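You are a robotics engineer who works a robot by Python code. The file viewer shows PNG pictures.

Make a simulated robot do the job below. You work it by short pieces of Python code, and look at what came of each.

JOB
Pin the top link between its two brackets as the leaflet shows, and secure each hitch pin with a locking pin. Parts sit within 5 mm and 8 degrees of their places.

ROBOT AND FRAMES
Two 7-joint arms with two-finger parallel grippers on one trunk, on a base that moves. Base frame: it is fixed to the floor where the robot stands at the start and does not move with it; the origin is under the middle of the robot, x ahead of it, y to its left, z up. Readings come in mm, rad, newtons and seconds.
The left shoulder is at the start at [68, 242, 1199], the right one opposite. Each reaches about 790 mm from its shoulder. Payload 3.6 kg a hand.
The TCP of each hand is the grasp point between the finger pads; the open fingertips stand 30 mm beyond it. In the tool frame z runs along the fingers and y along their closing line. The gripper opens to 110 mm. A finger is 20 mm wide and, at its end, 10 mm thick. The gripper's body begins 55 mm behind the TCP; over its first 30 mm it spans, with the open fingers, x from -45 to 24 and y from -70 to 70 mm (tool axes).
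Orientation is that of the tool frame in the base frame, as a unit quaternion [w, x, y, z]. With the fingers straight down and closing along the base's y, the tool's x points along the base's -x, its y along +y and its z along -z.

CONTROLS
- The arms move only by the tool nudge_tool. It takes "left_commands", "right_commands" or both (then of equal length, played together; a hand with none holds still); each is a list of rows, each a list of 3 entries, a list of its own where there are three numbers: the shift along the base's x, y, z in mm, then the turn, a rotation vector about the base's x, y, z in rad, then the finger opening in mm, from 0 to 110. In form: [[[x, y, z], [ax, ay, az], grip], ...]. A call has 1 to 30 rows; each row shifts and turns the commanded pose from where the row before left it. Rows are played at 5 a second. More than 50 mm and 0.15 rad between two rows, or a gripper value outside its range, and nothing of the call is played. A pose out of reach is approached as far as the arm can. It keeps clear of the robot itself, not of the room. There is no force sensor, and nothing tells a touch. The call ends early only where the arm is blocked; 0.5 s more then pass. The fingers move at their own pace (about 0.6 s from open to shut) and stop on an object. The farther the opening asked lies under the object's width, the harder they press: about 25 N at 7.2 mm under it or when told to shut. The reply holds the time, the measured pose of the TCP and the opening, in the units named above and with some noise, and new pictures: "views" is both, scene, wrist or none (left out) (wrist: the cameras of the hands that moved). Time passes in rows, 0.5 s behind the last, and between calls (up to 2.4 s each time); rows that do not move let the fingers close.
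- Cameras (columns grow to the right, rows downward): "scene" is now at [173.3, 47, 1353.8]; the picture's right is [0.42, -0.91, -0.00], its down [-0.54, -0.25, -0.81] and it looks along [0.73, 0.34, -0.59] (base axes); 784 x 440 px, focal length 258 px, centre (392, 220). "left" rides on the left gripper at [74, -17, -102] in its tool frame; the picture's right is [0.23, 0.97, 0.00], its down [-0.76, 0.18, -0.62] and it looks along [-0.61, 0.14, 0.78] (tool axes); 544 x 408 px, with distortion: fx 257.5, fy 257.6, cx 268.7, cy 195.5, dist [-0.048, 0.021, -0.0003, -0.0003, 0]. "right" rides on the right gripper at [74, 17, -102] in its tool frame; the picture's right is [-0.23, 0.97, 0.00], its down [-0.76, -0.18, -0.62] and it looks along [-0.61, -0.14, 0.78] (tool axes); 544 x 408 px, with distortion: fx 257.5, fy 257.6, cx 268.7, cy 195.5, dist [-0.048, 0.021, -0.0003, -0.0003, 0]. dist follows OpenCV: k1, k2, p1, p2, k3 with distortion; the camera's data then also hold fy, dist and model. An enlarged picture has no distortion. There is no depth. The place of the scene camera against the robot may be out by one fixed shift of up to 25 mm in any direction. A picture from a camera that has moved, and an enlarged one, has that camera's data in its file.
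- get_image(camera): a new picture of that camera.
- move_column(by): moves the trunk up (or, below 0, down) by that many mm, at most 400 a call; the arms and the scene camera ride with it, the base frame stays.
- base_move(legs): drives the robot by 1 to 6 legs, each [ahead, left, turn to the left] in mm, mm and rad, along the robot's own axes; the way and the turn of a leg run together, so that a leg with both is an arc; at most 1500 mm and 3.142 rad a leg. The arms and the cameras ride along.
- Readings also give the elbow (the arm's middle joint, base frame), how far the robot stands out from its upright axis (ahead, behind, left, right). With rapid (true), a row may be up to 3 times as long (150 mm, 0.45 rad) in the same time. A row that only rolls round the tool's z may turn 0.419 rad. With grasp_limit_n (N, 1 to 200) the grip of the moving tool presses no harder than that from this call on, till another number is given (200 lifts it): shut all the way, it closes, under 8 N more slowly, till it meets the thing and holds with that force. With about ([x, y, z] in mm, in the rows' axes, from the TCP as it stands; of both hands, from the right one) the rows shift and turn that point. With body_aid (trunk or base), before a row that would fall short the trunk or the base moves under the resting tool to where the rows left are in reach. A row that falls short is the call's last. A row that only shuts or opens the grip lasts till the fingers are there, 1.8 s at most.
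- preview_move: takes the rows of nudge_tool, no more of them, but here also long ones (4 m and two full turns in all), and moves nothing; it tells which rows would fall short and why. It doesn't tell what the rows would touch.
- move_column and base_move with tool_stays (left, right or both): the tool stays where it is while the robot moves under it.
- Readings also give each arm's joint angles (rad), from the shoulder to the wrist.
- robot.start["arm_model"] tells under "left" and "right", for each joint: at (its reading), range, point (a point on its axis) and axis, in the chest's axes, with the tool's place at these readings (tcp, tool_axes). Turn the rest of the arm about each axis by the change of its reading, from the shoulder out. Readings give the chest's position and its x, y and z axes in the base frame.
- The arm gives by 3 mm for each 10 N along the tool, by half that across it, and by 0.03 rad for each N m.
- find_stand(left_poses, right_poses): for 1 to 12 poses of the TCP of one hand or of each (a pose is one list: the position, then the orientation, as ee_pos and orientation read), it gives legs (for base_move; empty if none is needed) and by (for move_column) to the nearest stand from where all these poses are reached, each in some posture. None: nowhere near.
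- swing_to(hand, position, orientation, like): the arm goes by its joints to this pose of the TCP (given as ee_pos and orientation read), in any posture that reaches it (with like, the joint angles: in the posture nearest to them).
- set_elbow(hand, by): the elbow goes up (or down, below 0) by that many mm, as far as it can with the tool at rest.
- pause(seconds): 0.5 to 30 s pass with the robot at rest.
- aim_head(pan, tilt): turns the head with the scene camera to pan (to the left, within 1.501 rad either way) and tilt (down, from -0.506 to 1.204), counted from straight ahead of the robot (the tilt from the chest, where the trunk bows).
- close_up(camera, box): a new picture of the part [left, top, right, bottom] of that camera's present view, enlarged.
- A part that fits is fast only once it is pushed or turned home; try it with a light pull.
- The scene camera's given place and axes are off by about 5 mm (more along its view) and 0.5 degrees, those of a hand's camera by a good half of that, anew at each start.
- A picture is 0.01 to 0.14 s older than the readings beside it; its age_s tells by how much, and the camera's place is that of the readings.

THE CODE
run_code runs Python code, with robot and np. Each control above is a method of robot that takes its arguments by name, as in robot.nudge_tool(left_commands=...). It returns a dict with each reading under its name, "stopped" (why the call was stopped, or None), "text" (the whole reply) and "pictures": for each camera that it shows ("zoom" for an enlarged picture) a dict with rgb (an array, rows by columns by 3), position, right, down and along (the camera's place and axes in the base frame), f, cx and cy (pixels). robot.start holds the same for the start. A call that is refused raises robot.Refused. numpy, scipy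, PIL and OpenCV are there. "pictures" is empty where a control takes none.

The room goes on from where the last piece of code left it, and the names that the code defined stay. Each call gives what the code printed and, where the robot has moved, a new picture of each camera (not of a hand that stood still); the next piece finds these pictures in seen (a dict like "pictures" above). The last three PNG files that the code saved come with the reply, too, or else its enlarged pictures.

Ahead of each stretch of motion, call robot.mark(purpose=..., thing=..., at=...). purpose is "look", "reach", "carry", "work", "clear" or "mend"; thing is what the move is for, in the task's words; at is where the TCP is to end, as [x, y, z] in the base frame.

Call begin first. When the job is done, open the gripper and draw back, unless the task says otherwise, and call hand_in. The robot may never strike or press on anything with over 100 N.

Request:
begin()

```text
The code runs in /workdir/runs/start0.
time_s: 0.0
left_ee_pos: [414.4, 340.8, 1199.7]
left_orientation: [0.0, -0.001, 1.0, 0.0]
left_grip_width: 110.1
left_joint angles: [2.391, 1.119, -1.796, 1.852, 2.861, -2.374, 1.651]
left_elbow: [196.9, 510.6, 1299.1]
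right_ee_pos: [410.1, -10.2, 1237.1]
right_orientation: [-0.001, 0.0, 1.0, 0.0]
right_grip_width: 109.9
right_joint angles: [2.32, 0.218, -1.6, 1.532, -1.684, 2.089, -2.51]
right_elbow: [325.5, -280.1, 1375.9]
trunk travel left (down, up): [-314.0, 449.0]
robot x, y, heading: [0.5, 1.2, 0.001]
stands out: [469.0, 270.0, 580.0, 339.0]
chest position: [49.3, 0.1, 1200.9]
chest axes: [[0.9908, 0.0, -0.1354], [0.0, 1.0, -0.0002], [0.1354, 0.0002, 0.9908]]
head pan, tilt: [0.438, 0.632]
at 0 s; pictures: scene, right, left
```

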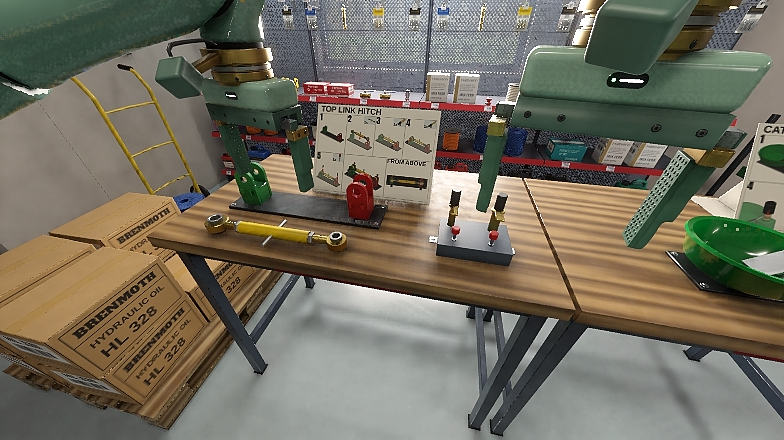

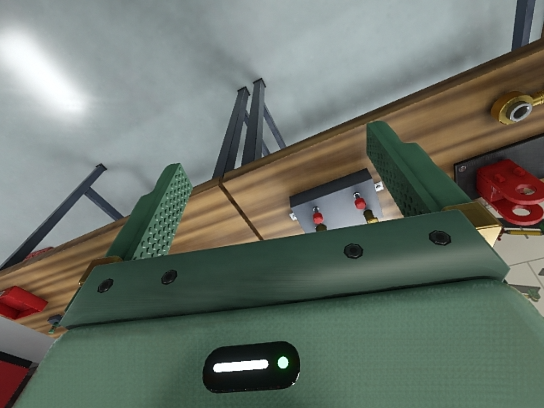

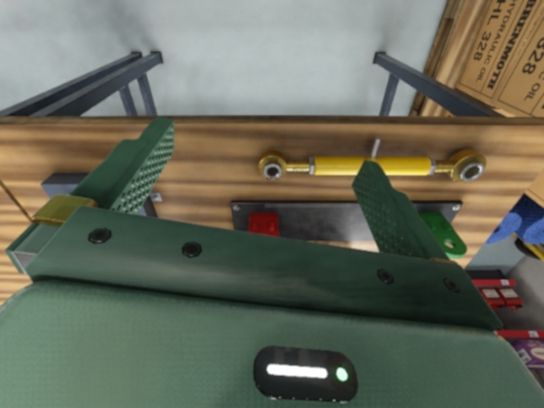

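```python
from PIL import Image
import cv2, json
print(robot.start.keys())
for k,v in robot.start['pictures'].items():
    print(k,{a:b for a,b in v.items() if a!='rgb'})
def sv(p,name):
    Image.fromarray(p['rgb']).save(name)
r=robot.close_up(camera='scene',box=[305,98,445,208]); print(r['text']); sv(r['pictures']['zoom'],'a.png'); print(r['pictures']['zoom']['rgb'].shape)
r=robot.close_up(camera='scene',box=[190,150,400,270]); sv(r['pictures']['zoom'],'b.png')
r=robot.close_up(camera='scene',box=[415,175,535,275]); sv(r['pictures']['zoom'],'c.png')
print(robot.start['arm_model'])
```

```text
dict_keys(['stopped', 'text', 'time_s', 'left_ee_pos', 'left_orientation', 'left_grip_width', 'left_joint angles', 'left_elbow', 'right_ee_pos', 'right_orientation', 'right_grip_width', 'right_joint angles', 'right_elbow', 'trunk travel left (down, up)', 'robot x, y, heading', 'stands out', 'chest position', 'chest axes', 'head pan, tilt', 'pictures', 'arm_model'])
scene {'position': array([ 173.3,   47. , 1353.8]), 'right': array([ 4.241e-01, -9.056e-01, -1.000e-04]), 'down': array([-0.5352, -0.2506, -0.8067]), 'along': array([ 0.7305,  0.3422, -0.591 ]), 'f': 258.3, 'cx': 392.0, 'cy': 220.0, 'age_s': 0.03}
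right {'position': array([ 337.4,    7.5, 1340.8]), 'right': array([ 2.268e-01,  9.739e-01, -5.000e-04]), 'down': array([ 0.7624, -0.1773,  0.6224]), 'along': array([ 0.6061, -0.1415, -0.7827]), 'f': 257.5, 'cx': 268.7, 'cy': 195.5, 'fy': 257.6, 'dist': array([-0.048 ,  0.021 , -0.0003, -0.0003,  0.    ]), 'model': 'radial', 'age_s': 0.047}
left {'position': array([ 342.1,  325.5, 1301.7]), 'right': array([-2.291e-01,  9.734e-01,  4.000e-04]), 'down': array([0.7624, 0.1792, 0.6218]), 'along': array([ 0.6051,  0.1427, -0.7832]), 'f': 257.5, 'cx': 268.7, 'cy': 195.5, 'fy': 257.6, 'dist': array([-0.048 ,  0.021 , -0.0003, -0.0003,  0.    ]), 'model': 'radial', 'age_s': 0.032}
4.00 times; it has an f, cx and cy of its own
(440, 784, 3)
{'left': {'at': [2.3904, 1.11911, -1.79612, 1.85197, 2.8599, -2.37382, 1.65108], 'range': [[-1.15192, 2.96706], [-0.40143, 2.56563], [-2.56563, 2.56563], [0.03491, 2.51327], [-2.86234, 2.86234], [-2.86234, 2.86234], [-3.00197, 3.00197]], 'point': [[19.4, 173.5, 0.2], [19.4, 241.5, 0.2], [47.2, 325.7, 30.1], [134.5, 509.8, 114.1], [208.8, 470.9, 162.1], [335.9, 341.9, 236.7], [343.4, 341.9, 182.2]], 'axis': [[0.0, -1.0, -0.0002], [-0.7312, -0.0001, 0.6822], [-0.2977, -0.8997, -0.3193], [0.5755, 0.0977, -0.8119], [-0.6491, 0.6585, -0.3809], [-0.9231, 0.0685, 0.3784], [-0.1357, -0.0001, 0.9907]], 'slides': [False, False, False, False, False, False, False], 'tcp': [361.7, 341.9, 48.5], 'tool_axes': [[-0.9908, -0.0011, -0.1357], [-0.0011, 1.0, -0.0001], [0.1357, 0.0001, -0.9907]]}, 'right': {'at': [2.31919, 0.21799, -1.60082, 1.53205, -1.68477, 2.08933, -2.51048], 'range': [[-1.15192, 2.96706], [-0.40143, 2.56563], [-2.56563, 2.56563], [0.03491, 2.51327], [-2.86234, 2.86234], [-2.86234, 2.86234], [-3.00197, 3.00197]], 'point': [[19.4, -173.9, 0.2],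 [19.4, -241.9, 0.2], [86.3, -262.2, 62.4], [247.7, -281.0, 211.2], [287.4, -199.3, 244.3], [327.7, -10.0, 273.9], [335.2, -9.9, 219.4]], 'axis': [[0.0, -1.0, -0.0002], [0.6808, 0.0001, -0.7324], [0.7151, -0.2164, 0.6647], [-0.6758, 0.0291, 0.7365], [0.2063, 0.9668, 0.1511], [-0.4391, 0.6992, -0.5642], [0.1347, 0.0004, -0.9909]], 'slides': [False, False, False, False, False, False, False], 'tcp': [353.3, -9.9, 85.7], 'tool_axes': [[-0.9909, -0.0002, -0.1347], [-0.0003, 1.0, 0.0004], [0.1347, 0.0004, -0.9909]]}}
at 0 s; pictures: a.png, b.png, c.png
```

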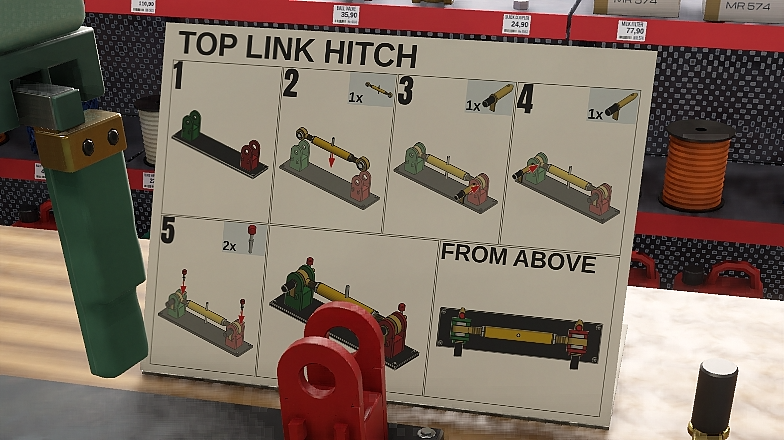

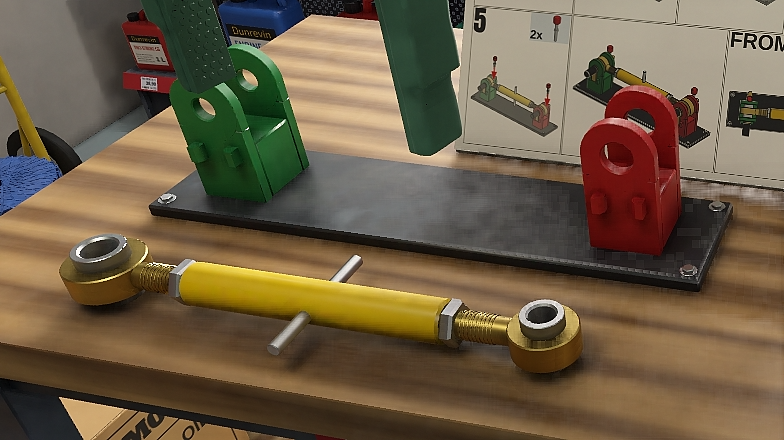

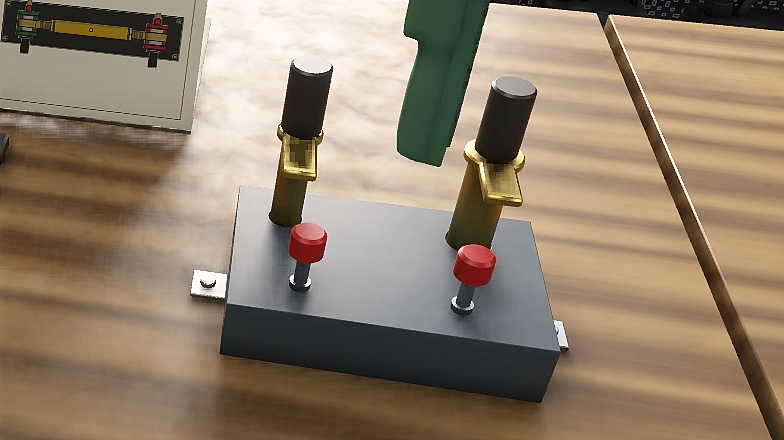

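```python
def zoom(cam,box,name,scale=1):
    r=robot.close_up(camera=cam,box=box); p=r['pictures']['zoom']
    im=Image.fromarray(p['rgb'])
    if scale!=1: im=im.resize((int(im.width*scale),int(im.height*scale)),Image.LANCZOS)
    im.save(name); return p
p=zoom('scene',[316,110,380,155],'a.png',1.6); print(p['f'],p['cx'],p['cy'],p['rgb'].shape)
p=zoom('scene',[374,110,438,160],'b.png',1.6)
p=zoom('scene',[312,150,436,205],'c.png',1.8)
```

```text
2525.9 822.2 1075.6 (440, 784, 3)
at 0 s; pictures: a.png, b.png, c.png
```

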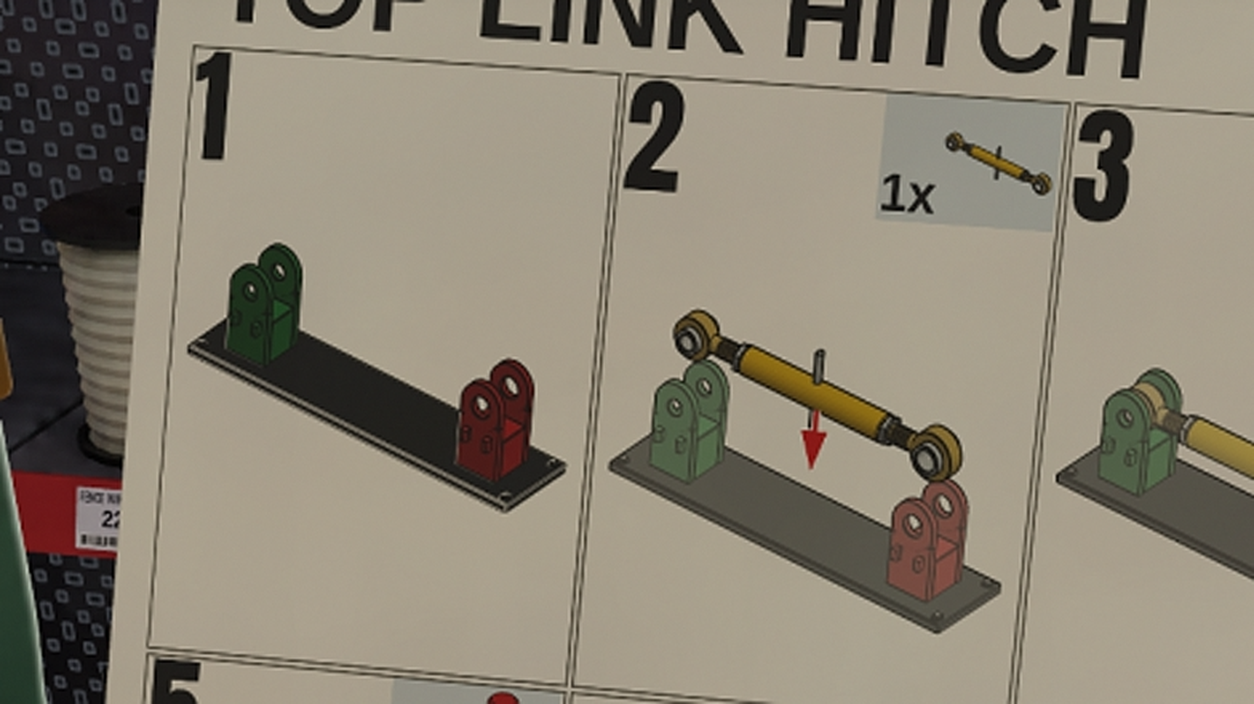

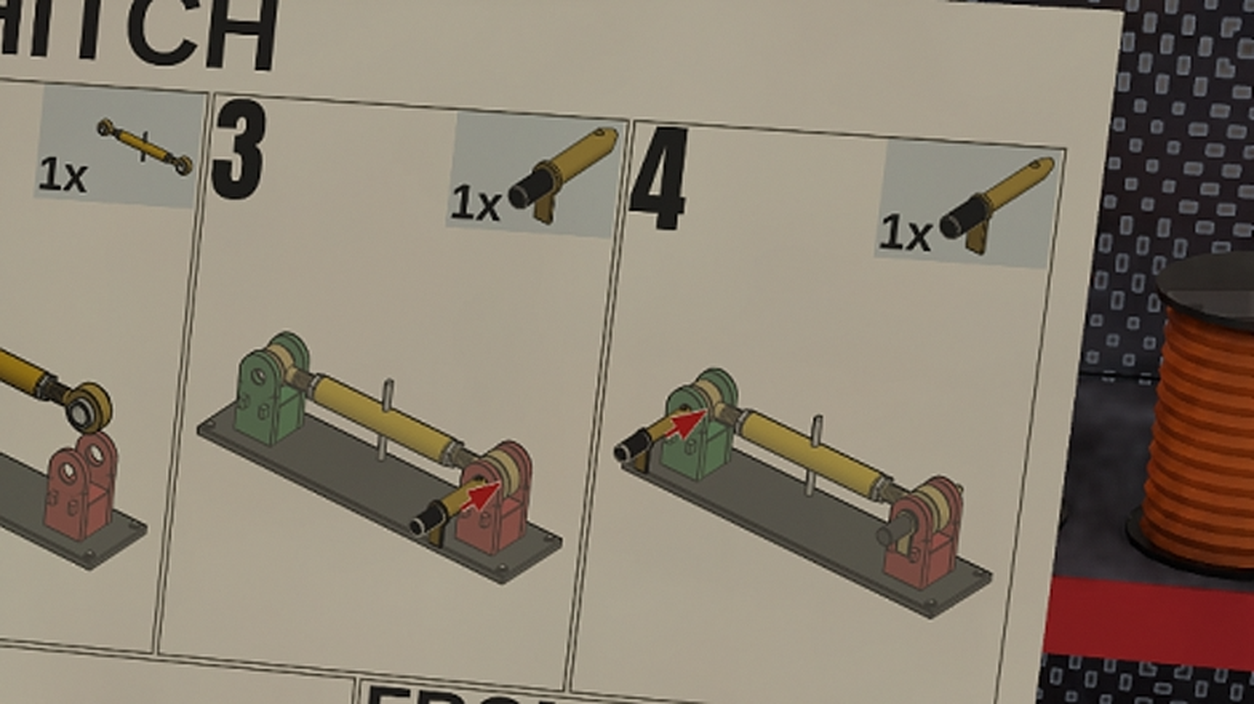

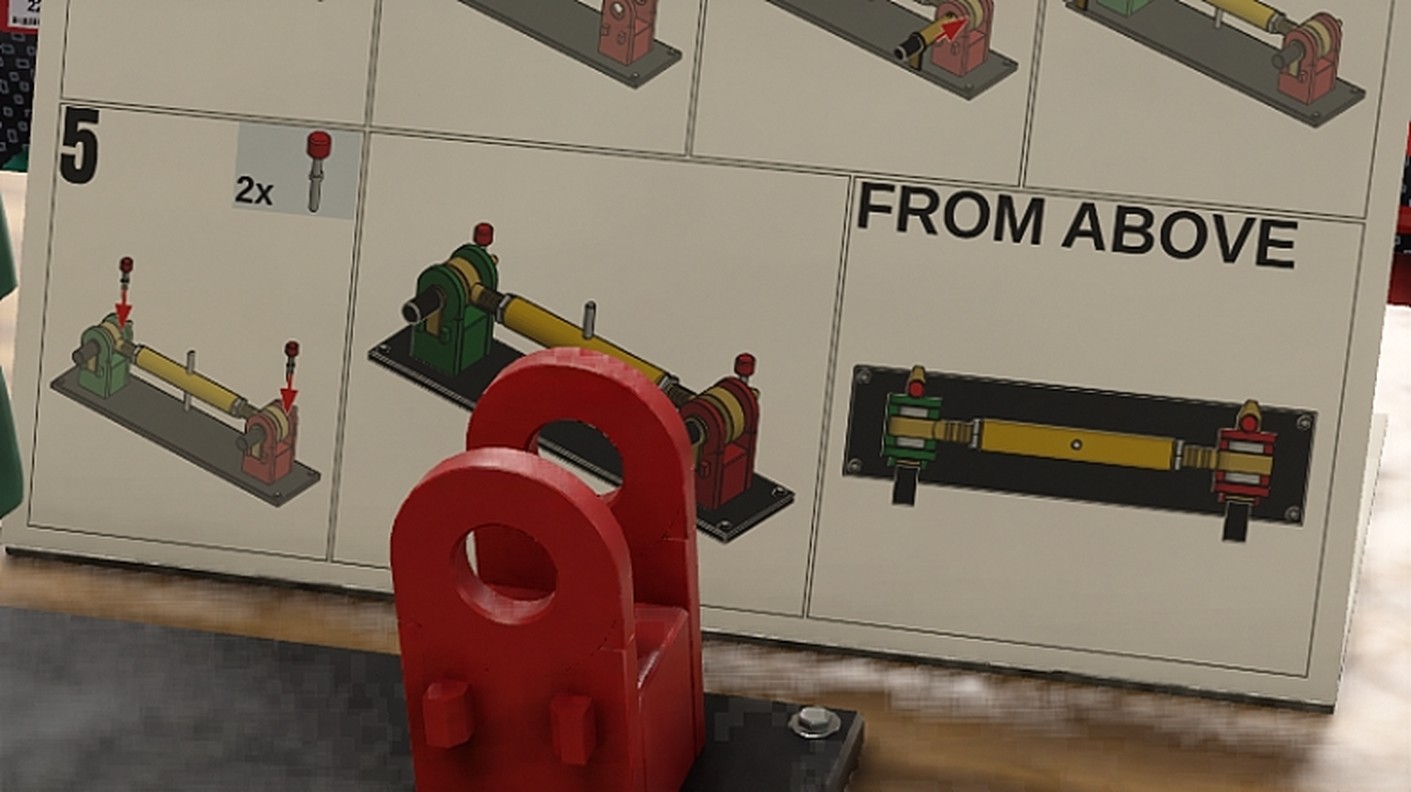

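```python
from scipy.spatial.transform import Rotation as Rot
from scipy.optimize import least_squares
np.set_printoptions(precision=2,suppress=True,linewidth=160)
def camR(p): 
    M=np.array([p['right'],p['down'],p['along']],float)
    u,s,vt=np.linalg.svd(M); return u@vt
def ray(p,u,v):
    if 'dist' in p and p['dist'] is not None:
        K=np.array([[p['f'],0,p['cx']],[0,p.get('fy',p['f']),p['cy']],[0,0,1]])
        x,y=cv2.undistortPoints(np.array([[[u,v]]],float),K,np.array(p['dist'],float))[0,0]
    else:
        x=(u-p['cx'])/p['f']; y=(v-p['cy'])/p.get('fy',p['f'])
    d=camR(p).T@np.array([x,y,1.]); return np.array(p['position'],float),d/np.linalg.norm(d)
def proj(p,X):
    X=np.atleast_2d(np.array(X,float)); c=(X-p['position'])@camR(p).T
    x=c[:,0]/c[:,2]; y=c[:,1]/c[:,2]
    if 'dist' in p and p['dist'] is not None:
        k1,k2,p1,p2,k3=p['dist']; r2=x*x+y*y; f=1+k1*r2+k2*r2**2+k3*r2**3
        x,y=x*f+2*p1*x*y+p2*(r2+2*x*x), y*f+p1*(r2+2*y*y)+2*p2*x*y
    return np.c_[x*p['f']+p['cx'],y*p.get('fy',p['f'])+p['cy']]
def onz(p,u,v,z):
    o,d=ray(p,u,v); return o+d*(z-o[2])/d[2]
def onplane(p,u,v,ax,val):
    o,d=ray(p,u,v); return o+d*(val-o[ax])/d[ax]
def tri(*obs):
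    A=np.zeros((3,3));b=np.zeros(3);rs=[ray(*o) for o in obs]
    for o,d in rs:
        M=np.eye(3)-np.outer(d,d);A+=M;b+=M@o
    X=np.linalg.solve(A,b)
    return X,np.array([np.linalg.norm(np.cross(X-o,d)) for o,d in rs])
Z={}
def zoom(cam,box,name,scale=1,key=None):
    r=robot.close_up(camera=cam,box=box); p=r['pictures']['zoom']
    im=Image.fromarray(p['rgb'])
    if scale!=1: im=im.resize((int(im.width*scale),int(im.height*scale)),Image.LANCZOS)
    im.save(name); 
    if key: Z[key]=p
    return p
S0=robot.start['pictures']
p=zoom('left',[220,130,360,235],'a.png',key='L0a');print({a:b for a,b in p.items() if a!='rgb'},p['rgb'].shape)
p=zoom('left',[370,130,510,265],'b.png',key='L0b')
p=zoom('right',[280,150,400,240],'c.png',key='R0a')
```

```text
{'position': array([ 342.1,  325.5, 1301.7]), 'right': array([-0.23,  0.97,  0.  ]), 'down': array([0.76, 0.18, 0.62]), 'along': array([ 0.61,  0.14, -0.78]), 'f': 993.8, 'cx': 188.5, 'cy': 255.4, 'age_s': 0.032} (410, 544, 3)
at 0 s; pictures: a.png, b.png, c.png
```

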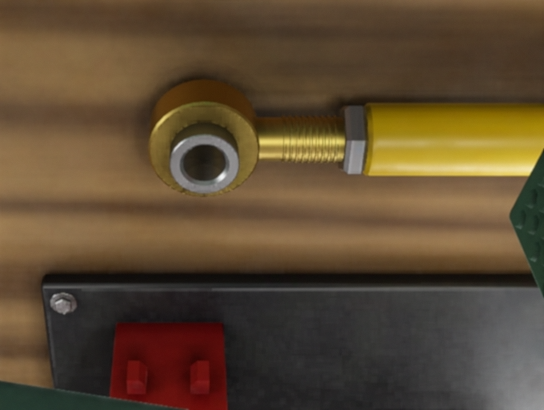

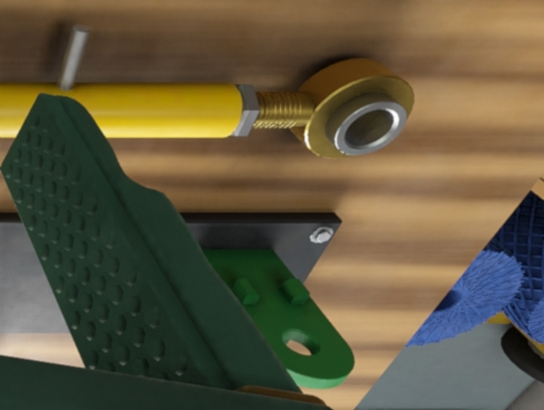

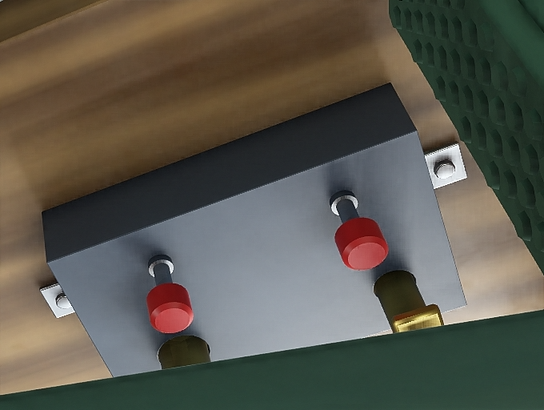

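```python
p=zoom('scene',[195,160,326,250],'a.png',1.5,key='S0a')
p=zoom('scene',[295,165,426,255],'b.png',1.5,key='S0b')
p=zoom('scene',[420,180,540,270],'c.png',1.5,key='S0c')
```

```text
at 0 s; pictures: a.png, b.png, c.png
```

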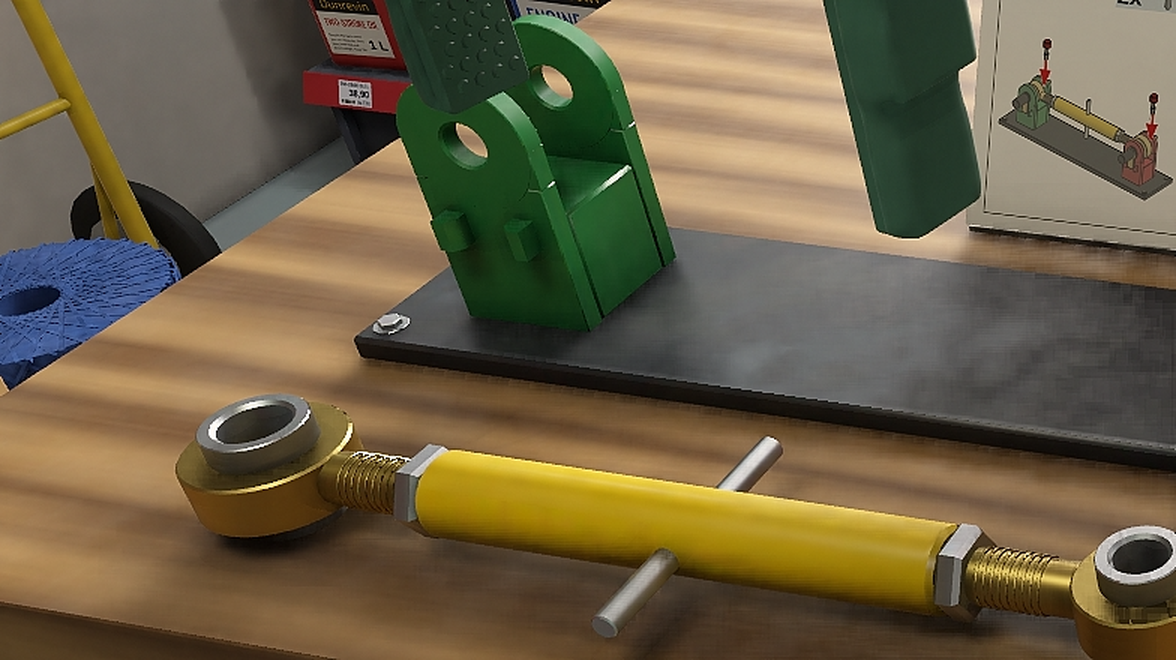

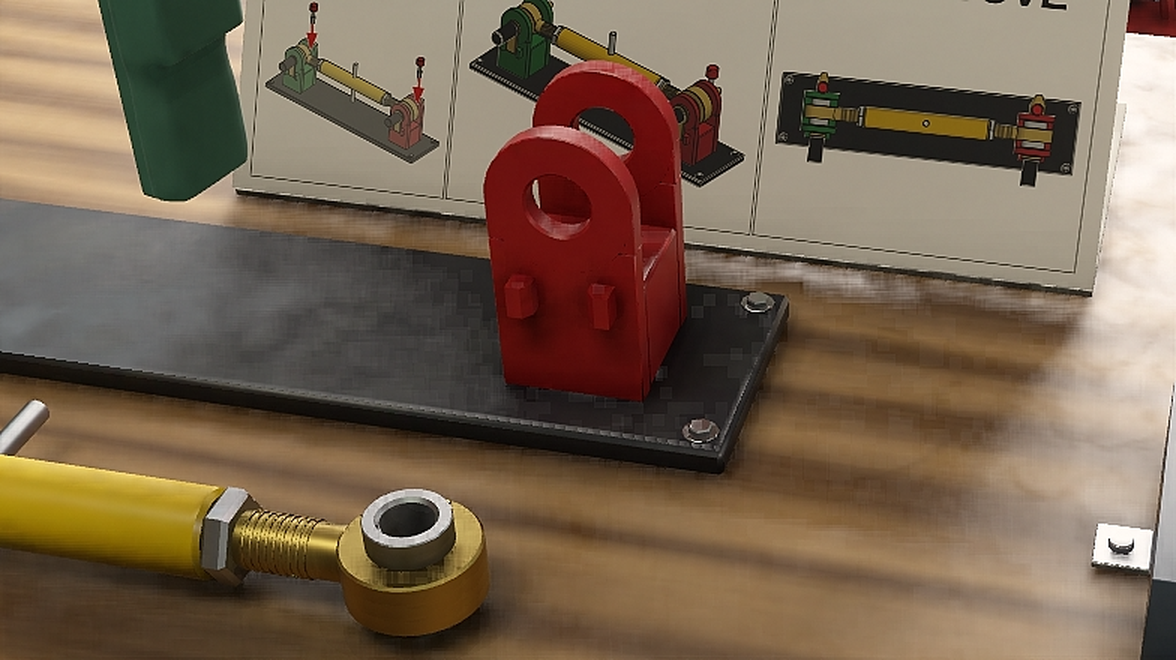

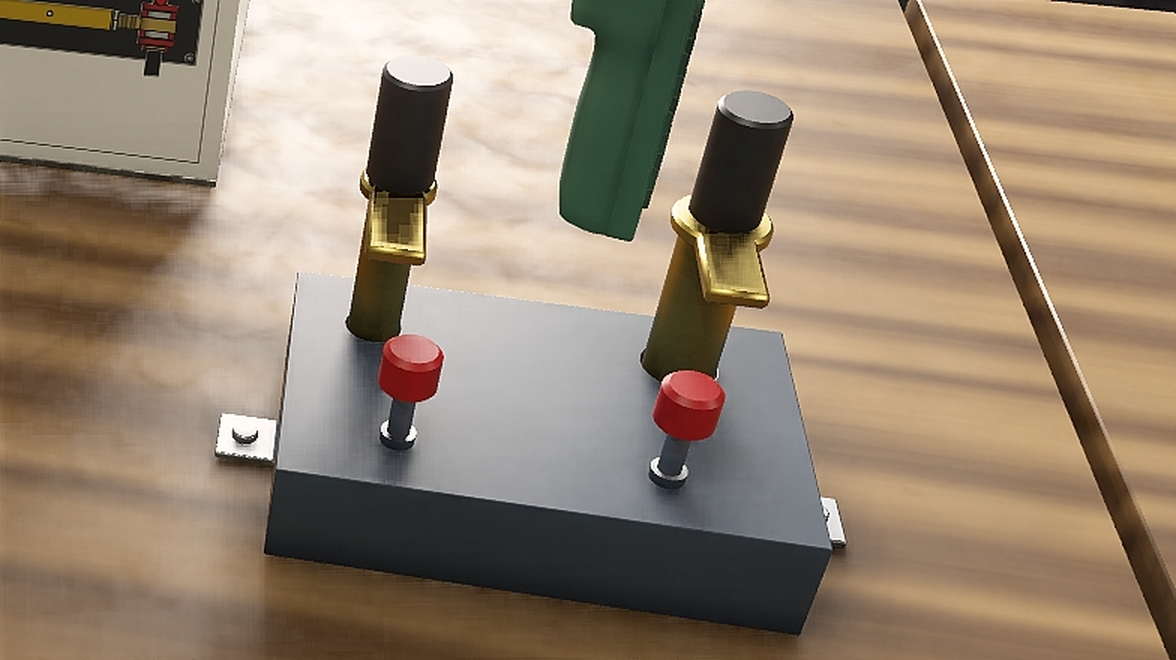

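```python
def s(k,u,v,sc=1.5): return (Z[k],(u+0.5)/sc-0.5,(v+0.5)/sc-0.5)
F={
'small':(s('S0b',407,516),s('L0a',205,162,1)),
'large':(s('S0a',253,421),s('L0b',369,127,1)),
'boltR':(s('S0b',701,428),s('L0a',63,303,1)),
'boltL':(s('S0a',391,320),s('L0b',321,235,1)),
'ghole':(s('S0a',464,145),s('L0b',301,342,1)),
'tommy':(s('S0a',605,627),s('L0b',80,28,1)),
'redbl':(s('S0b',505,383),s('L0a',224,323,1)),
'redbr':(s('S0b',643,400),s('L0a',116,323,1)),
'k1':(s('S0c',412,350),s('R0a',366,252,1)),
'k2':(s('S0c',691,386),s('R0a',172,316,1)),
'st1':(s('S0c',275,468),s('R0a',416,130,1)),
'st2':(s('S0c',831,548),s('R0a',47,262,1)),
'sb1':(s('S0c',265,553),s('R0a',390,84,1)),
'sb2':(s('S0c',799,634),s('R0a',43,211,1)),
'st3':(s('S0c',298,272),s('R0a',466,305,1)),
}
for k,o in F.items(): print(k,*tri(*o))
```

```text
small [568.52 387.13 939.4 ] [1.48 1.48]
large [482.9  707.64 952.73] [4.94 4.94]
boltR [691.88 340.59 907.5 ] [0.83 0.83]
boltL [569.58 756.71 933.1 ] [3.82 3.82]
ghole [ 592.6   705.39 1013.78] [2.51 2.51]
tommy [476.59 540.82 922.46] [4.19 4.19]
redbl [685.54 426.65 907.63] [1.33 1.33]
redbr [699.05 370.43 907.47] [1.18 1.18]
k1 [711.4  116.62 948.03] [3.43 3.43]
k2 [725.44  26.56 953.39] [3.08 3.08]
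st1 [683.73 152.31 902.16] [3.64 3.64]
st2 [717.19 -28.87 909.59] [2.29 2.29]
sb1 [686.05 152.64 858.79] [3.06 3.06]
sb2 [718.12 -28.8  867.83] [1.88 1.88]
st3 [807.06 180.51 899.77] [3.36 3.36]
at 0 s; pictures: none, as the robot has not moved
```

```python
def qR(q): return Rot.from_quat([q[1],q[2],q[3],q[0]]).as_matrix()
def Rq(R):
    q=Rot.from_matrix(R).as_quat(); return [float(q[3]),float(q[0]),float(q[1]),float(q[2])]
from PIL import ImageDraw
def finger_segs(P,R,w):
    segs=[]
    for sg in (1,-1):
        y0=sg*w/2;y1=sg*(w/2+10)
        for x in(-10,10):
            for y in (y0,y1): segs.append(([x,y,-30],[x,y,30]))
        c=[[-10,y0,30],[10,y0,30],[10,y1,30],[-10,y1,30]]
        for i in range(4): segs.append((c[i],c[(i+1)%4]))
    return [np.array([P+R@np.array(a),P+R@np.array(b)]) for a,b in segs]
def overlay(p,polys,name,scale=1.5,col=(255,0,255),pts=None):
    im=Image.fromarray(p['rgb']).resize((int(p['rgb'].shape[1]*scale),int(p['rgb'].shape[0]*scale)),Image.LANCZOS)
    d=ImageDraw.Draw(im)
    for pl in polys:
        pl=np.array(pl)
        if ((pl-p['position'])@p['along']).min()<5: continue
        uv=(proj(p,pl)+0.5)*scale-0.5
        d.line([tuple(x) for x in uv],fill=col,width=1)
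    if pts is not None:
        for u,v in (proj(p,pts)+0.5)*scale-0.5:
            d.line([(u-4,v),(u+4,v)],fill=(0,255,255));d.line([(u,v-4),(u,v+4)],fill=(0,255,255))
    im.save(name)
st=robot.start
PL0,RL0=np.array(st['left_ee_pos']),qR(st['left_orientation'])
PR0,RR0=np.array(st['right_ee_pos']),qR(st['right_orientation'])
sg=finger_segs(PL0,RL0,110)+finger_segs(PR0,RR0,110)
p=zoom('scene',[200,110,360,200],'a.png',key='S0f1'); overlay(p,sg,'a.png')
p=zoom('scene',[460,110,720,256],'b.png',key='S0f2'); overlay(p,sg,'b.png')
p=zoom('right',[80,100,490,290],'c.png',key='R0f'); overlay(p,sg,'c.png',2.2)
print(st['left_orientation'],st['left_ee_pos'],st['robot x, y, heading'])
```

```text
[0.0, -0.001, 1.0, 0.0] [414.4, 340.8, 1199.7] [0.5, 1.2, 0.001]
at 0 s; pictures: a.png, b.png, c.png
```

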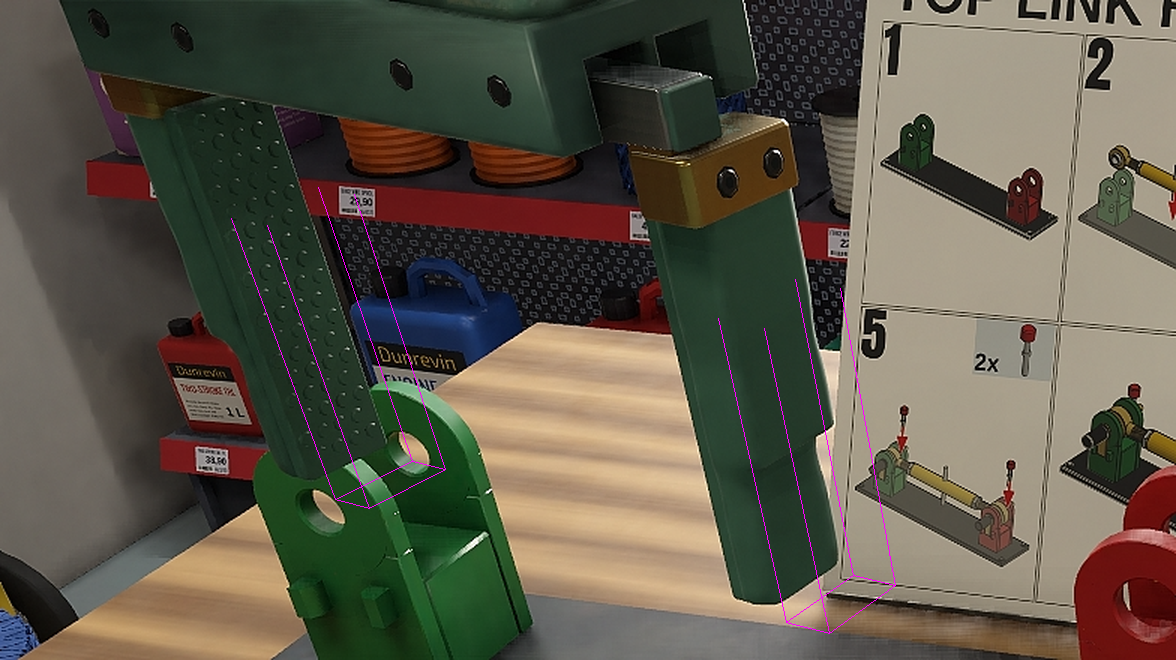

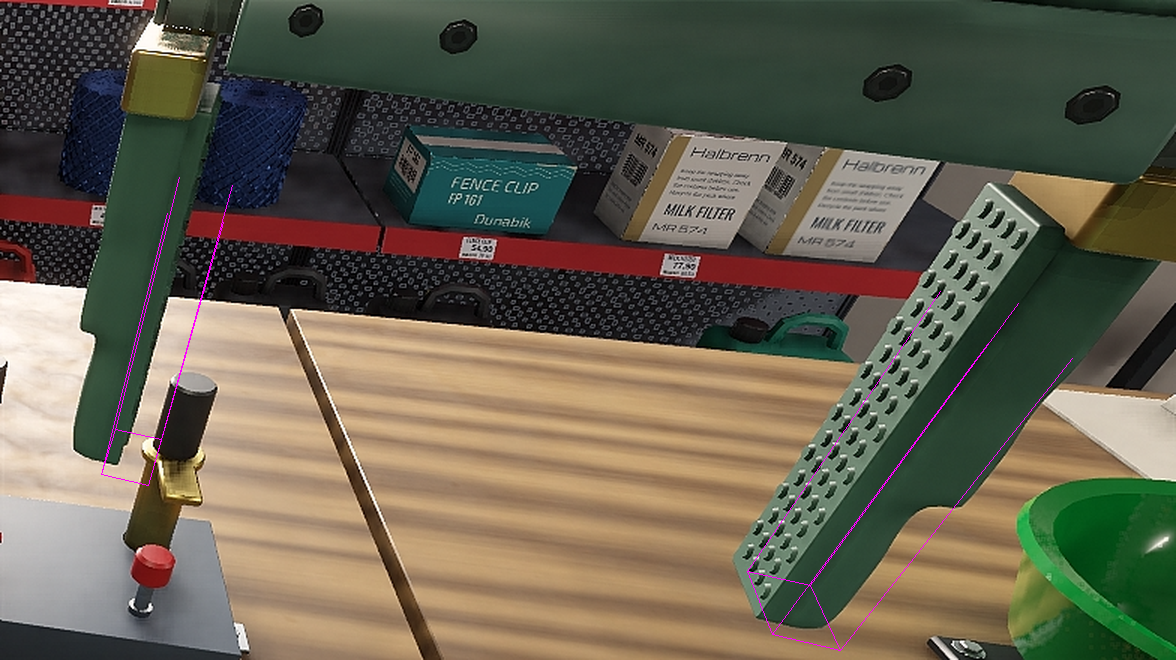

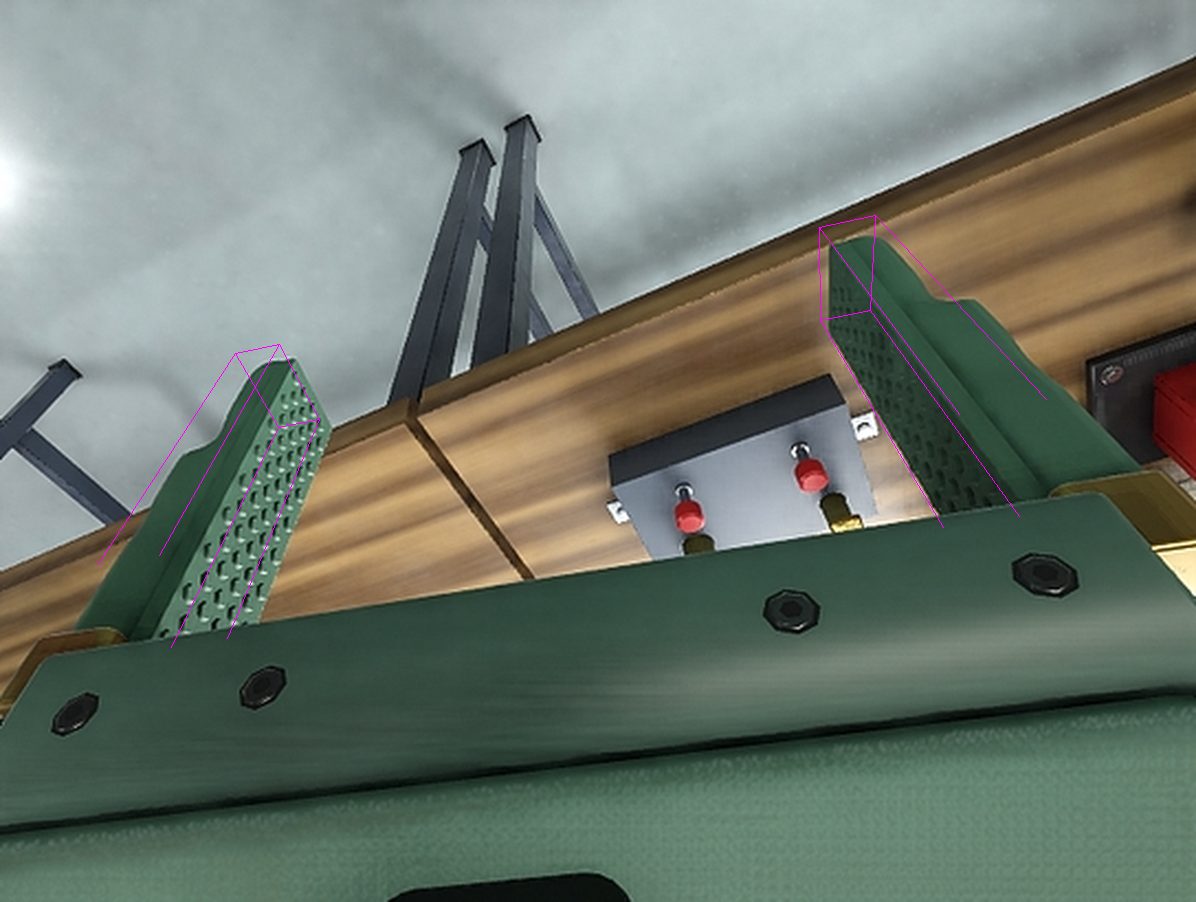

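```python
for i in range(3):
    r=robot.get_image(camera='left'); p=r['pictures']['left']; print(r.keys()); print(p['position'],np.round(p['along'],4).tolist())
print(r['text'])
p=zoom('scene',[200,90,310,152],'a.png',1.5,key='S0sL')
p=zoom('scene',[510,95,730,150],'b.png',1.5,key='S0sR')
p=zoom('left',[70,100,480,310],'c.png',2.2,key='L0f')
```

```text
dict_keys(['stopped', 'text', 'taken', 'pictures'])
[ 342.1  325.5 1301.7] [0.6051, 0.1427, -0.7832]
dict_keys(['stopped', 'text', 'taken', 'pictures'])
[ 342.1  325.5 1301.7] [0.6051, 0.1427, -0.7832]
dict_keys(['stopped', 'text', 'taken', 'pictures'])
[ 342.1  325.5 1301.7] [0.6051, 0.1427, -0.7832]
taken
at 0 s; pictures: a.png, b.png, c.png
```

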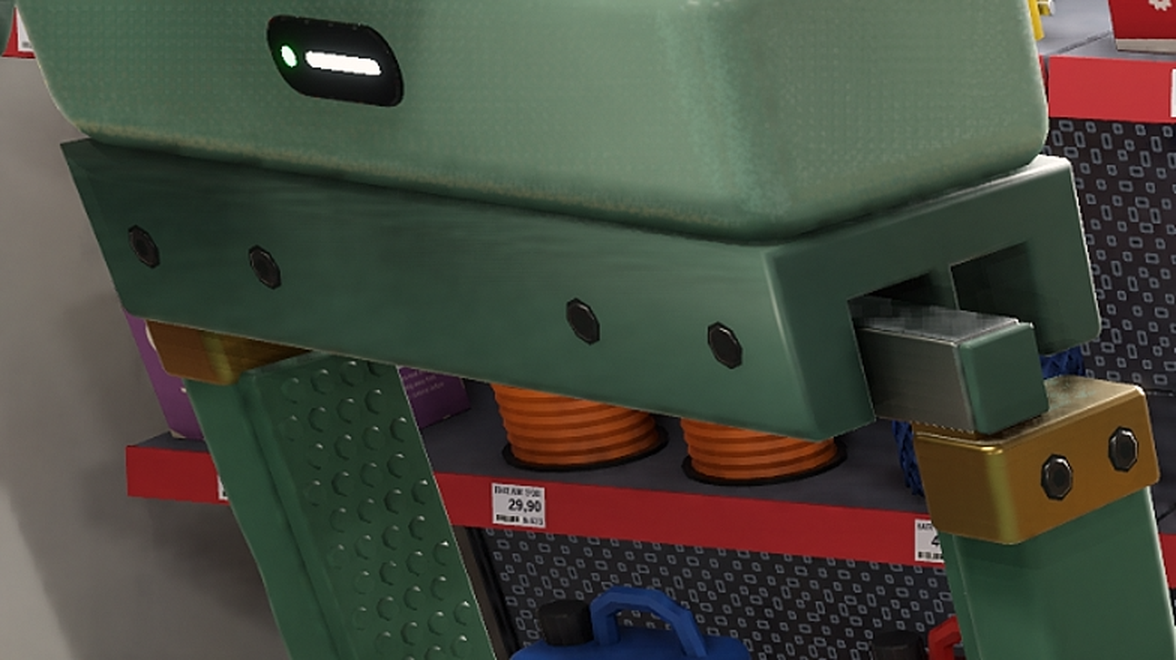

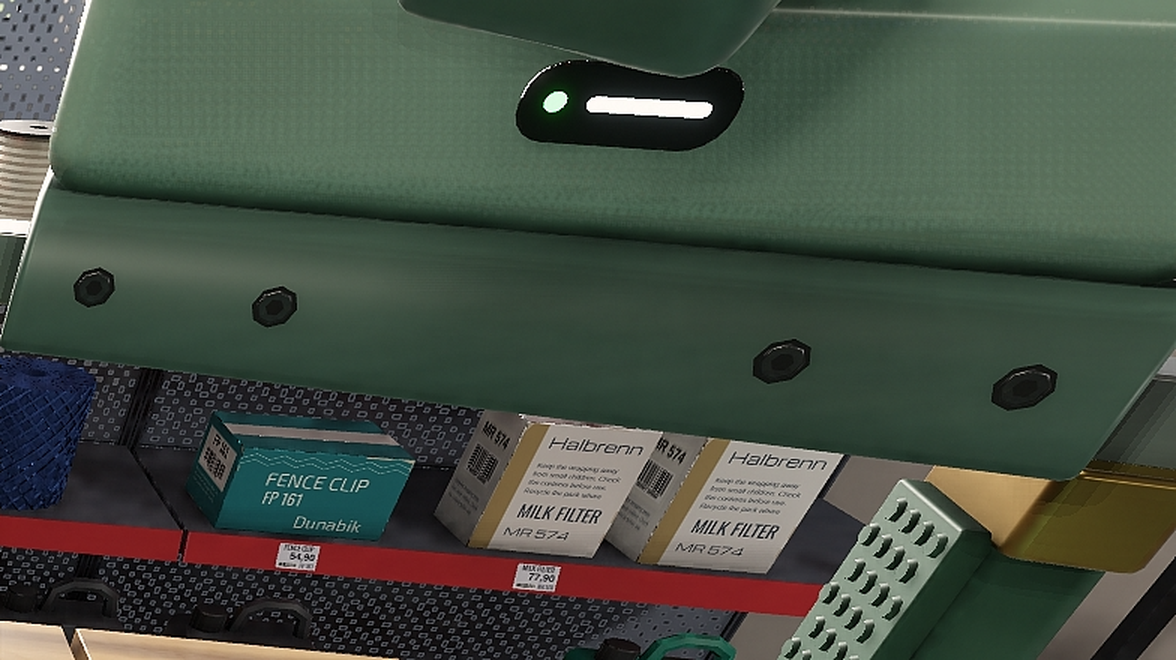

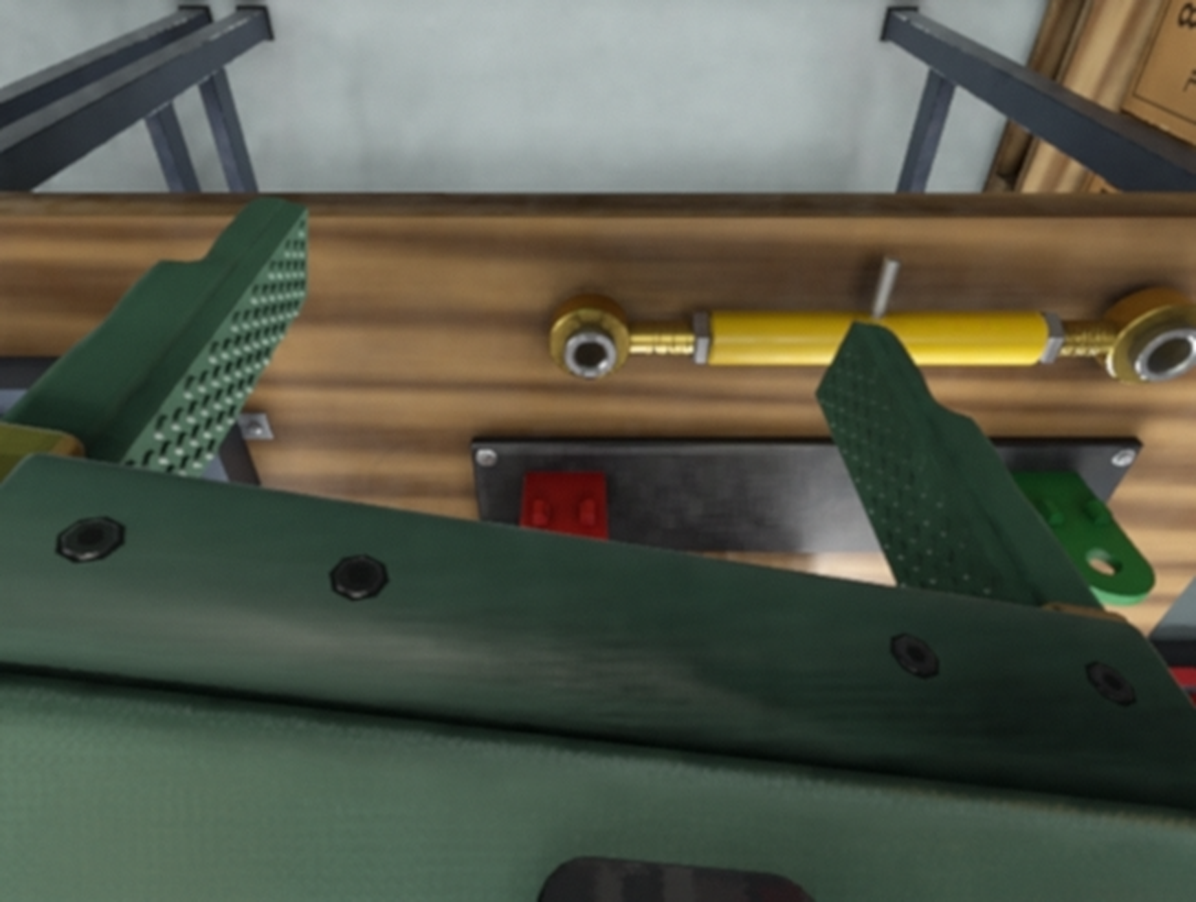

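```python
for k,p in Z.items(): p['cam']={'S':'scene','L':'left','R':'right'}[k[0]]; p['base']=np.array([0,0,0.]); p['tool']={'left':(np.array([414.3,341.6,1199.9]),RL0),'right':(np.array([410.7,-9.9,1237.7]),RR0)}
def Rz(a): return Rot.from_rotvec([0,0,a]).as_matrix()
CAL={'scene':np.zeros(6),'left':np.zeros(6),'right':np.zeros(6),'shift':np.zeros(3)}
def corr(p,cal=None):
    cal=cal or CAL
    e=cal[p['cam']]; R=camR(p).T
    pos=np.array(p['position'])+R@e[:3]
    if p['cam']=='scene': pos=pos+Rz(p['base'][2])@cal['shift']
    R2=R@Rot.from_rotvec(e[3:]).as_matrix()
    q=dict(p); q['position']=pos; q['right'],q['down'],q['along']=R2.T
    return q
def ares(p,u,v,X):
    o,d=ray(p,u,v); c=X-o; c/=np.linalg.norm(c); e=camR(p)@(c-d); return e[:2]
OBS=[]  # (key,u,v,name,sigma mrad)
def add(k,name,u,v,sc=1.5,sig=1.0): OBS.append((k,(u+.5)/sc-.5,(v+.5)/sc-.5,name,sig))
for k,h,sc,l in [('S0sL','left',1.5,[(724,344),(582,320),(264,266),(143,246)]),('S0sR','right',1.5,[(1024,387),(781,360),(274,306),(94,287)]),
   ('L0f','left',2.2,[(90,539),(359,577),(914,655),(1111,683)]),('R0f','right',2.2,[(75,714),(263,687),(791,611),(1045,575)])]:
    for i,(u,v) in enumerate(l): add(k,('scr',h,i),u,v,sc,2.0)
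for k,h,sc,l in [('R0f','right',2.2,{(-1,1):(294,359),(-1,-1):(331,432),(1,1):(830,244),(1,-1):(830,326)}),('L0f','left',2.2,{(-1,1):(307,208),(-1,-1):(306,297),(1,1):(853,323),(1,-1):(817,392)}),('S0f2','right',1.5,{(-1,1):(757,615),(-1,-1):(734,560)})]:
    for c,(u,v) in l.items(): add(k,('tip',h,c),u,v,sc,3.0)
inv={id(v):k for k,v in Z.items()}
for n,o in F.items():
    for p,u,v in o: OBS.append((inv[id(p)],u,v,n,1.0))
def BA(extra=None,verbose=True):
    names=sorted({o[3] for o in OBS if isinstance(o[3],str)})
    names=[n for n in names if sum(o[3]==n for o in OBS)>=2]
    X0=[tri(*[(corr(Z[o[0]]),o[1],o[2]) for o in OBS if o[3]==n])[0] for n in names]
    x0=np.r_[CAL['scene'],CAL['left'],CAL['right'],CAL['shift'],[24,25,47,-60,9.5,55,29],np.ravel(X0)]
    def un(x):
        return {'scene':x[:6],'left':x[6:12],'right':x[12:18],'shift':x[18:21]},x[21:28],dict(zip(names,x[28:].reshape(-1,3)))
    def f(x):
        cal,g,W=un(x); cp={k:corr(Z[k],cal) for k in {o[0] for o in OBS}}; r=[]
        for k,u,v,n,sg in OBS:
            if isinstance(n,str):
                if n not in W: r+= [0,0]; continue
                X=W[n]
            else:
                P,R=Z[k]['tool'][n[1]]
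                if n[0]=='scr': X=P+R@np.array([g[0],[-g[2],-g[1],g[1],g[2]][n[2]],g[3]])
                else: X=P+R@np.array([n[2][1]*g[4],n[2][0]*g[5],g[6]])
            r+=list(ares(cp[k],u,v,X)*1000/sg)
        r+=list(cal['scene']/np.array([4,4,7,.008,.008,.008]))+list(cal['shift']/12)
        for h in('left','right'): r+=list(cal[h]/np.array([2,2,3,.005,.005,.005]))
        r+=[(g[4]-9.5)/1,(g[5]-55)/0.7,(g[6]-29.5)/1.5]
        if extra: r+=extra(W)
        return np.array(r)
    sol=least_squares(f,x0,x_scale='jac')
    cal,g,W=un(sol.x); CAL.update({k:v.copy() for k,v in cal.items()})
    if verbose:
        for k,v in cal.items(): print(k,v[:3],np.degrees(v[3:]))
        print('g',g,'cost',sol.cost)
        for o,e in zip(OBS,sol.fun[:2*len(OBS)].reshape(-1,2)):
            if np.hypot(*e)>2: print('  res',o[0],o[3],e)
    return W
def ex(W): return [(W['boltR'][2]-W['boltL'][2])/.5,(W['st1'][2]-W['st2'][2])/.5,(W['st1'][2]-W['st3'][2])/.5,(W['sb1'][2]-W['sb2'][2])/.5,(W['k1'][2]-W['k2'][2])/.5,(W['redbl'][2]-W['redbr'][2])/.5,(W['redbl'][2]-W['sb1'][2]-10)/4]
W=BA(ex)
for k,v in W.items(): print(k,v)
```

```text
scene [0.76 0.33 1.58] [-0.09  0.14 -0.24]
left [-1.96 -0.22 -1.16] [ 0.06 -0.01  0.3 ]
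right [-1.92 -1.18 -2.9 ] [ 0.01 -0.03  0.04]
shift [ 4.7  -5.38 -5.14] []
g [ 22.5   25.08  45.77 -63.2    9.38  55.47  29.72] cost 12.23344260059985
boltL [600.6  802.53 892.17]
boltR [705.86 338.31 892.13]
ghole [631.   754.59 975.42]
k1 [697.41 109.29 958.88]
k2 [717.17  22.17 958.9 ]
large [499.43 734.25 924.98]
redbl [703.13 428.7  888.8 ]
redbr [716.54 369.99 888.9 ]
sb1 [668.79 142.71 877.4 ]
sb2 [707.91 -31.84 877.42]
small [580.94 387.5  922.06]
st1 [669.34 143.31 915.79]
st2 [709.35 -32.22 915.81]
st3 [785.68 169.69 915.74]
tommy [488.65 550.58 900.06]
at 0 s; pictures: none, as the robot has not moved
```

```python
PSI=np.radians(12.8); RT=Rz(PSI)
def toT(X): return np.array(X)@RT
def frT(X): return np.array(X)@RT.T
for k,v in W.items(): print(k,toT(v))
def onT(k,u,v,ax,val,sc=1.5):
    o,d=ray(corr(Z[k]),(u+.5)/sc-.5,(v+.5)/sc-.5); o=toT(o); d=toT(d); return o+d*(val-o[ax])/d[ax]
print('red front face')
for n,uv in dict(hl=(525,200),hr=(591,213),ht=(554,174),hb=(561,240),top=(548,138),l=(485,195),bl=(505,383),br=(643,400),lug1=(508,318),lug1b=(537,316),lug2=(592,328),lug2b=(614,328)).items(): print(n,onT('S0b',*uv,0,781))
print('red side', [onT('S0b',*uv,2,889) for uv in [(643,400),(649,387),(681,328),(686,321)]])
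print('green')
for n,uv in dict(hl=(440,138),hr=(488,152),ht=(459,121),hb=(470,169),bl=(470,316),br=(589,331)).items(): print(n,onT('S0a',*uv,0,781))
print('green side', [onT('S0a',*uv,2,889) for uv in [(589,331),(603,318),(663,267),(677,258)]])
print('green block top',[onT('S0a',*uv,1,565) for uv in [(568,213),(629,165)]])
print('red block top',[onT('S0b',*uv,1,202) for uv in [(645,286),(671,233)]])
print('stand',[onT('S0c',*uv,2,916) for uv in [(374,326),(680,362),(398,440),(667,476)]])
print('table edge',[onT('S0a',*uv,2,879) for uv in [(0,603),(400,655),(0,397),(220,255)]])
print('leaflet',[onT('S0b',*uv,2,879) for uv in [(237,192),(1090,292)]])
```

```text
boltL [763.48 649.53 892.17]
boltR [763.27 173.52 892.13]
ghole [782.5  596.04 975.42]
k1 [704.29 -47.94 958.88]
k2 [ 704.25 -137.27  958.9 ]
large [649.69 605.36 924.98]
redbl [780.64 262.27 888.8 ]
redbr [780.7  202.05 888.9 ]
sb1 [683.79  -9.01 877.4 ]
sb2 [ 683.26 -187.89  877.42]
small [652.35 249.17 922.06]
st1 [684.46  -8.54 915.79]
st2 [ 684.58 -188.58  915.81]
st3 [803.75  -8.59 915.74]
tommy [598.49 428.64 900.06]
red front face
hl [781.   245.48 977.37]
hr [781.   219.02 975.03]
ht [781.   232.68 990.4 ]
hb [781.   232.21 961.15]
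top [ 781.    233.79 1005.69]
l [781.   261.77 977.5 ]
bl [781.   262.45 887.76]
br [781.   202.77 888.6 ]
lug1 [781.   257.91 920.86]
lug1b [781.   245.33 923.67]
lug2 [781.   222.35 921.27]
lug2b [781.   213.05 922.65]
red side [array([780.49, 202.6 , 889.  ]), array([789.77, 202.78, 889.  ]), array([834.65, 201.68, 889.  ]), array([840.36, 201.03, 889.  ])]
green
hl [781.   604.87 978.47]
hr [781.   583.65 974.42]
ht [781.   592.3  987.72]
hb [781.   595.74 965.02]
bl [781.   625.09 887.61]
br [781.   565.07 888.21]
green side [array([779.98, 564.1 , 889.  ]), array([790.77, 564.53, 889.  ]), array([835.87, 564.03, 889.  ]), array([844.57, 562.38, 889.  ])]
green block top [array([792.01, 565.  , 941.67]), array([836.05, 565.  , 941.95])]
red block top [array([789.97, 202.  , 938.53]), array([827.9, 202. , 940.7])]
stand [array([773.55, -38.79, 916.  ]), array([ 776.07, -149.5 ,  916.  ]), array([708.68, -49.21, 916.  ]), array([ 709.66, -139.32,  916.  ])]
table edge [array([580.6 , 675.73, 879.  ]), array([588.33, 511.74, 879.  ]), array([691.7, 789.6, 879. ]), array([813.31, 788.64, 879.  ])]
leaflet [array([915.8 , 450.88, 879.  ]), array([917.93,  32.74, 879.  ])]
at 0 s; pictures: none, as the robot has not moved
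```

```python
def circ(c,n,r,N=48,a0=0,a1=2*np.pi):
    n=np.array(n,float);n/=np.linalg.norm(n)
    u=np.cross(n,[0,0,1.]) if abs(n[2])<.9 else np.cross(n,[0,1.,0]); u/=np.linalg.norm(u); v=np.cross(u,n)
    t=np.linspace(a0,a1,N)[:,None]; return np.array(c)+r*(np.cos(t)*u+np.sin(t)*v)
def ovT(k,polys,name,scale=1.5,pts=None):
    overlay(corr(Z[k]),[frT(q) for q in polys],name,scale,pts=None if pts is None else frT(pts))
print('small eye', [onT('S0b',*uv,2,922) for uv in [(361,517),(453,513),(376,519),(438,514)]], [onT('S0b',*uv,2,912) for uv in [(337,545),(486,535)]])
print('large eye', [onT('S0a',*uv,2,925) for uv in [(196,437),(310,405),(215,434),(294,410)]], [onT('S0a',*uv,2,914) for uv in [(176,468),(354,425)]])
p=zoom('scene',[200,205,260,240],'a.png',1.5,key='S0e1')
p=zoom('scene',[305,222,365,256],'b.png',1.5,key='S0e2')
p=zoom('scene',[335,170,395,225],'c.png',1.8,key='S0r')
def tag(k,base=(0,0,0)):
    p=Z[k]; p['cam']={'S':'scene','L':'left','R':'right'}[k[0]]; p['base']=np.array(base,float)
for k in ('S0e1','S0e2','S0r'): tag(k)
```

```text
small eye [array([649.28, 264.43, 922.  ]), array([658.39, 233.85, 922.  ]), array([649.4 , 258.88, 922.  ]), array([656.72, 238.78, 922.  ])] [array([644.  , 272.65, 912.  ]), array([660.59, 223.48, 912.  ])]
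large eye [array([636.14, 618.52, 925.  ]), array([663.42, 592.12, 925.  ]), array([639.33, 613.07, 925.  ]), array([659.23, 595.65, 925.  ])] [array([629.45, 626.64, 914.  ]), array([668.05, 581.14, 914.  ])]
at 0 s; pictures: a.png, b.png, c.png
```

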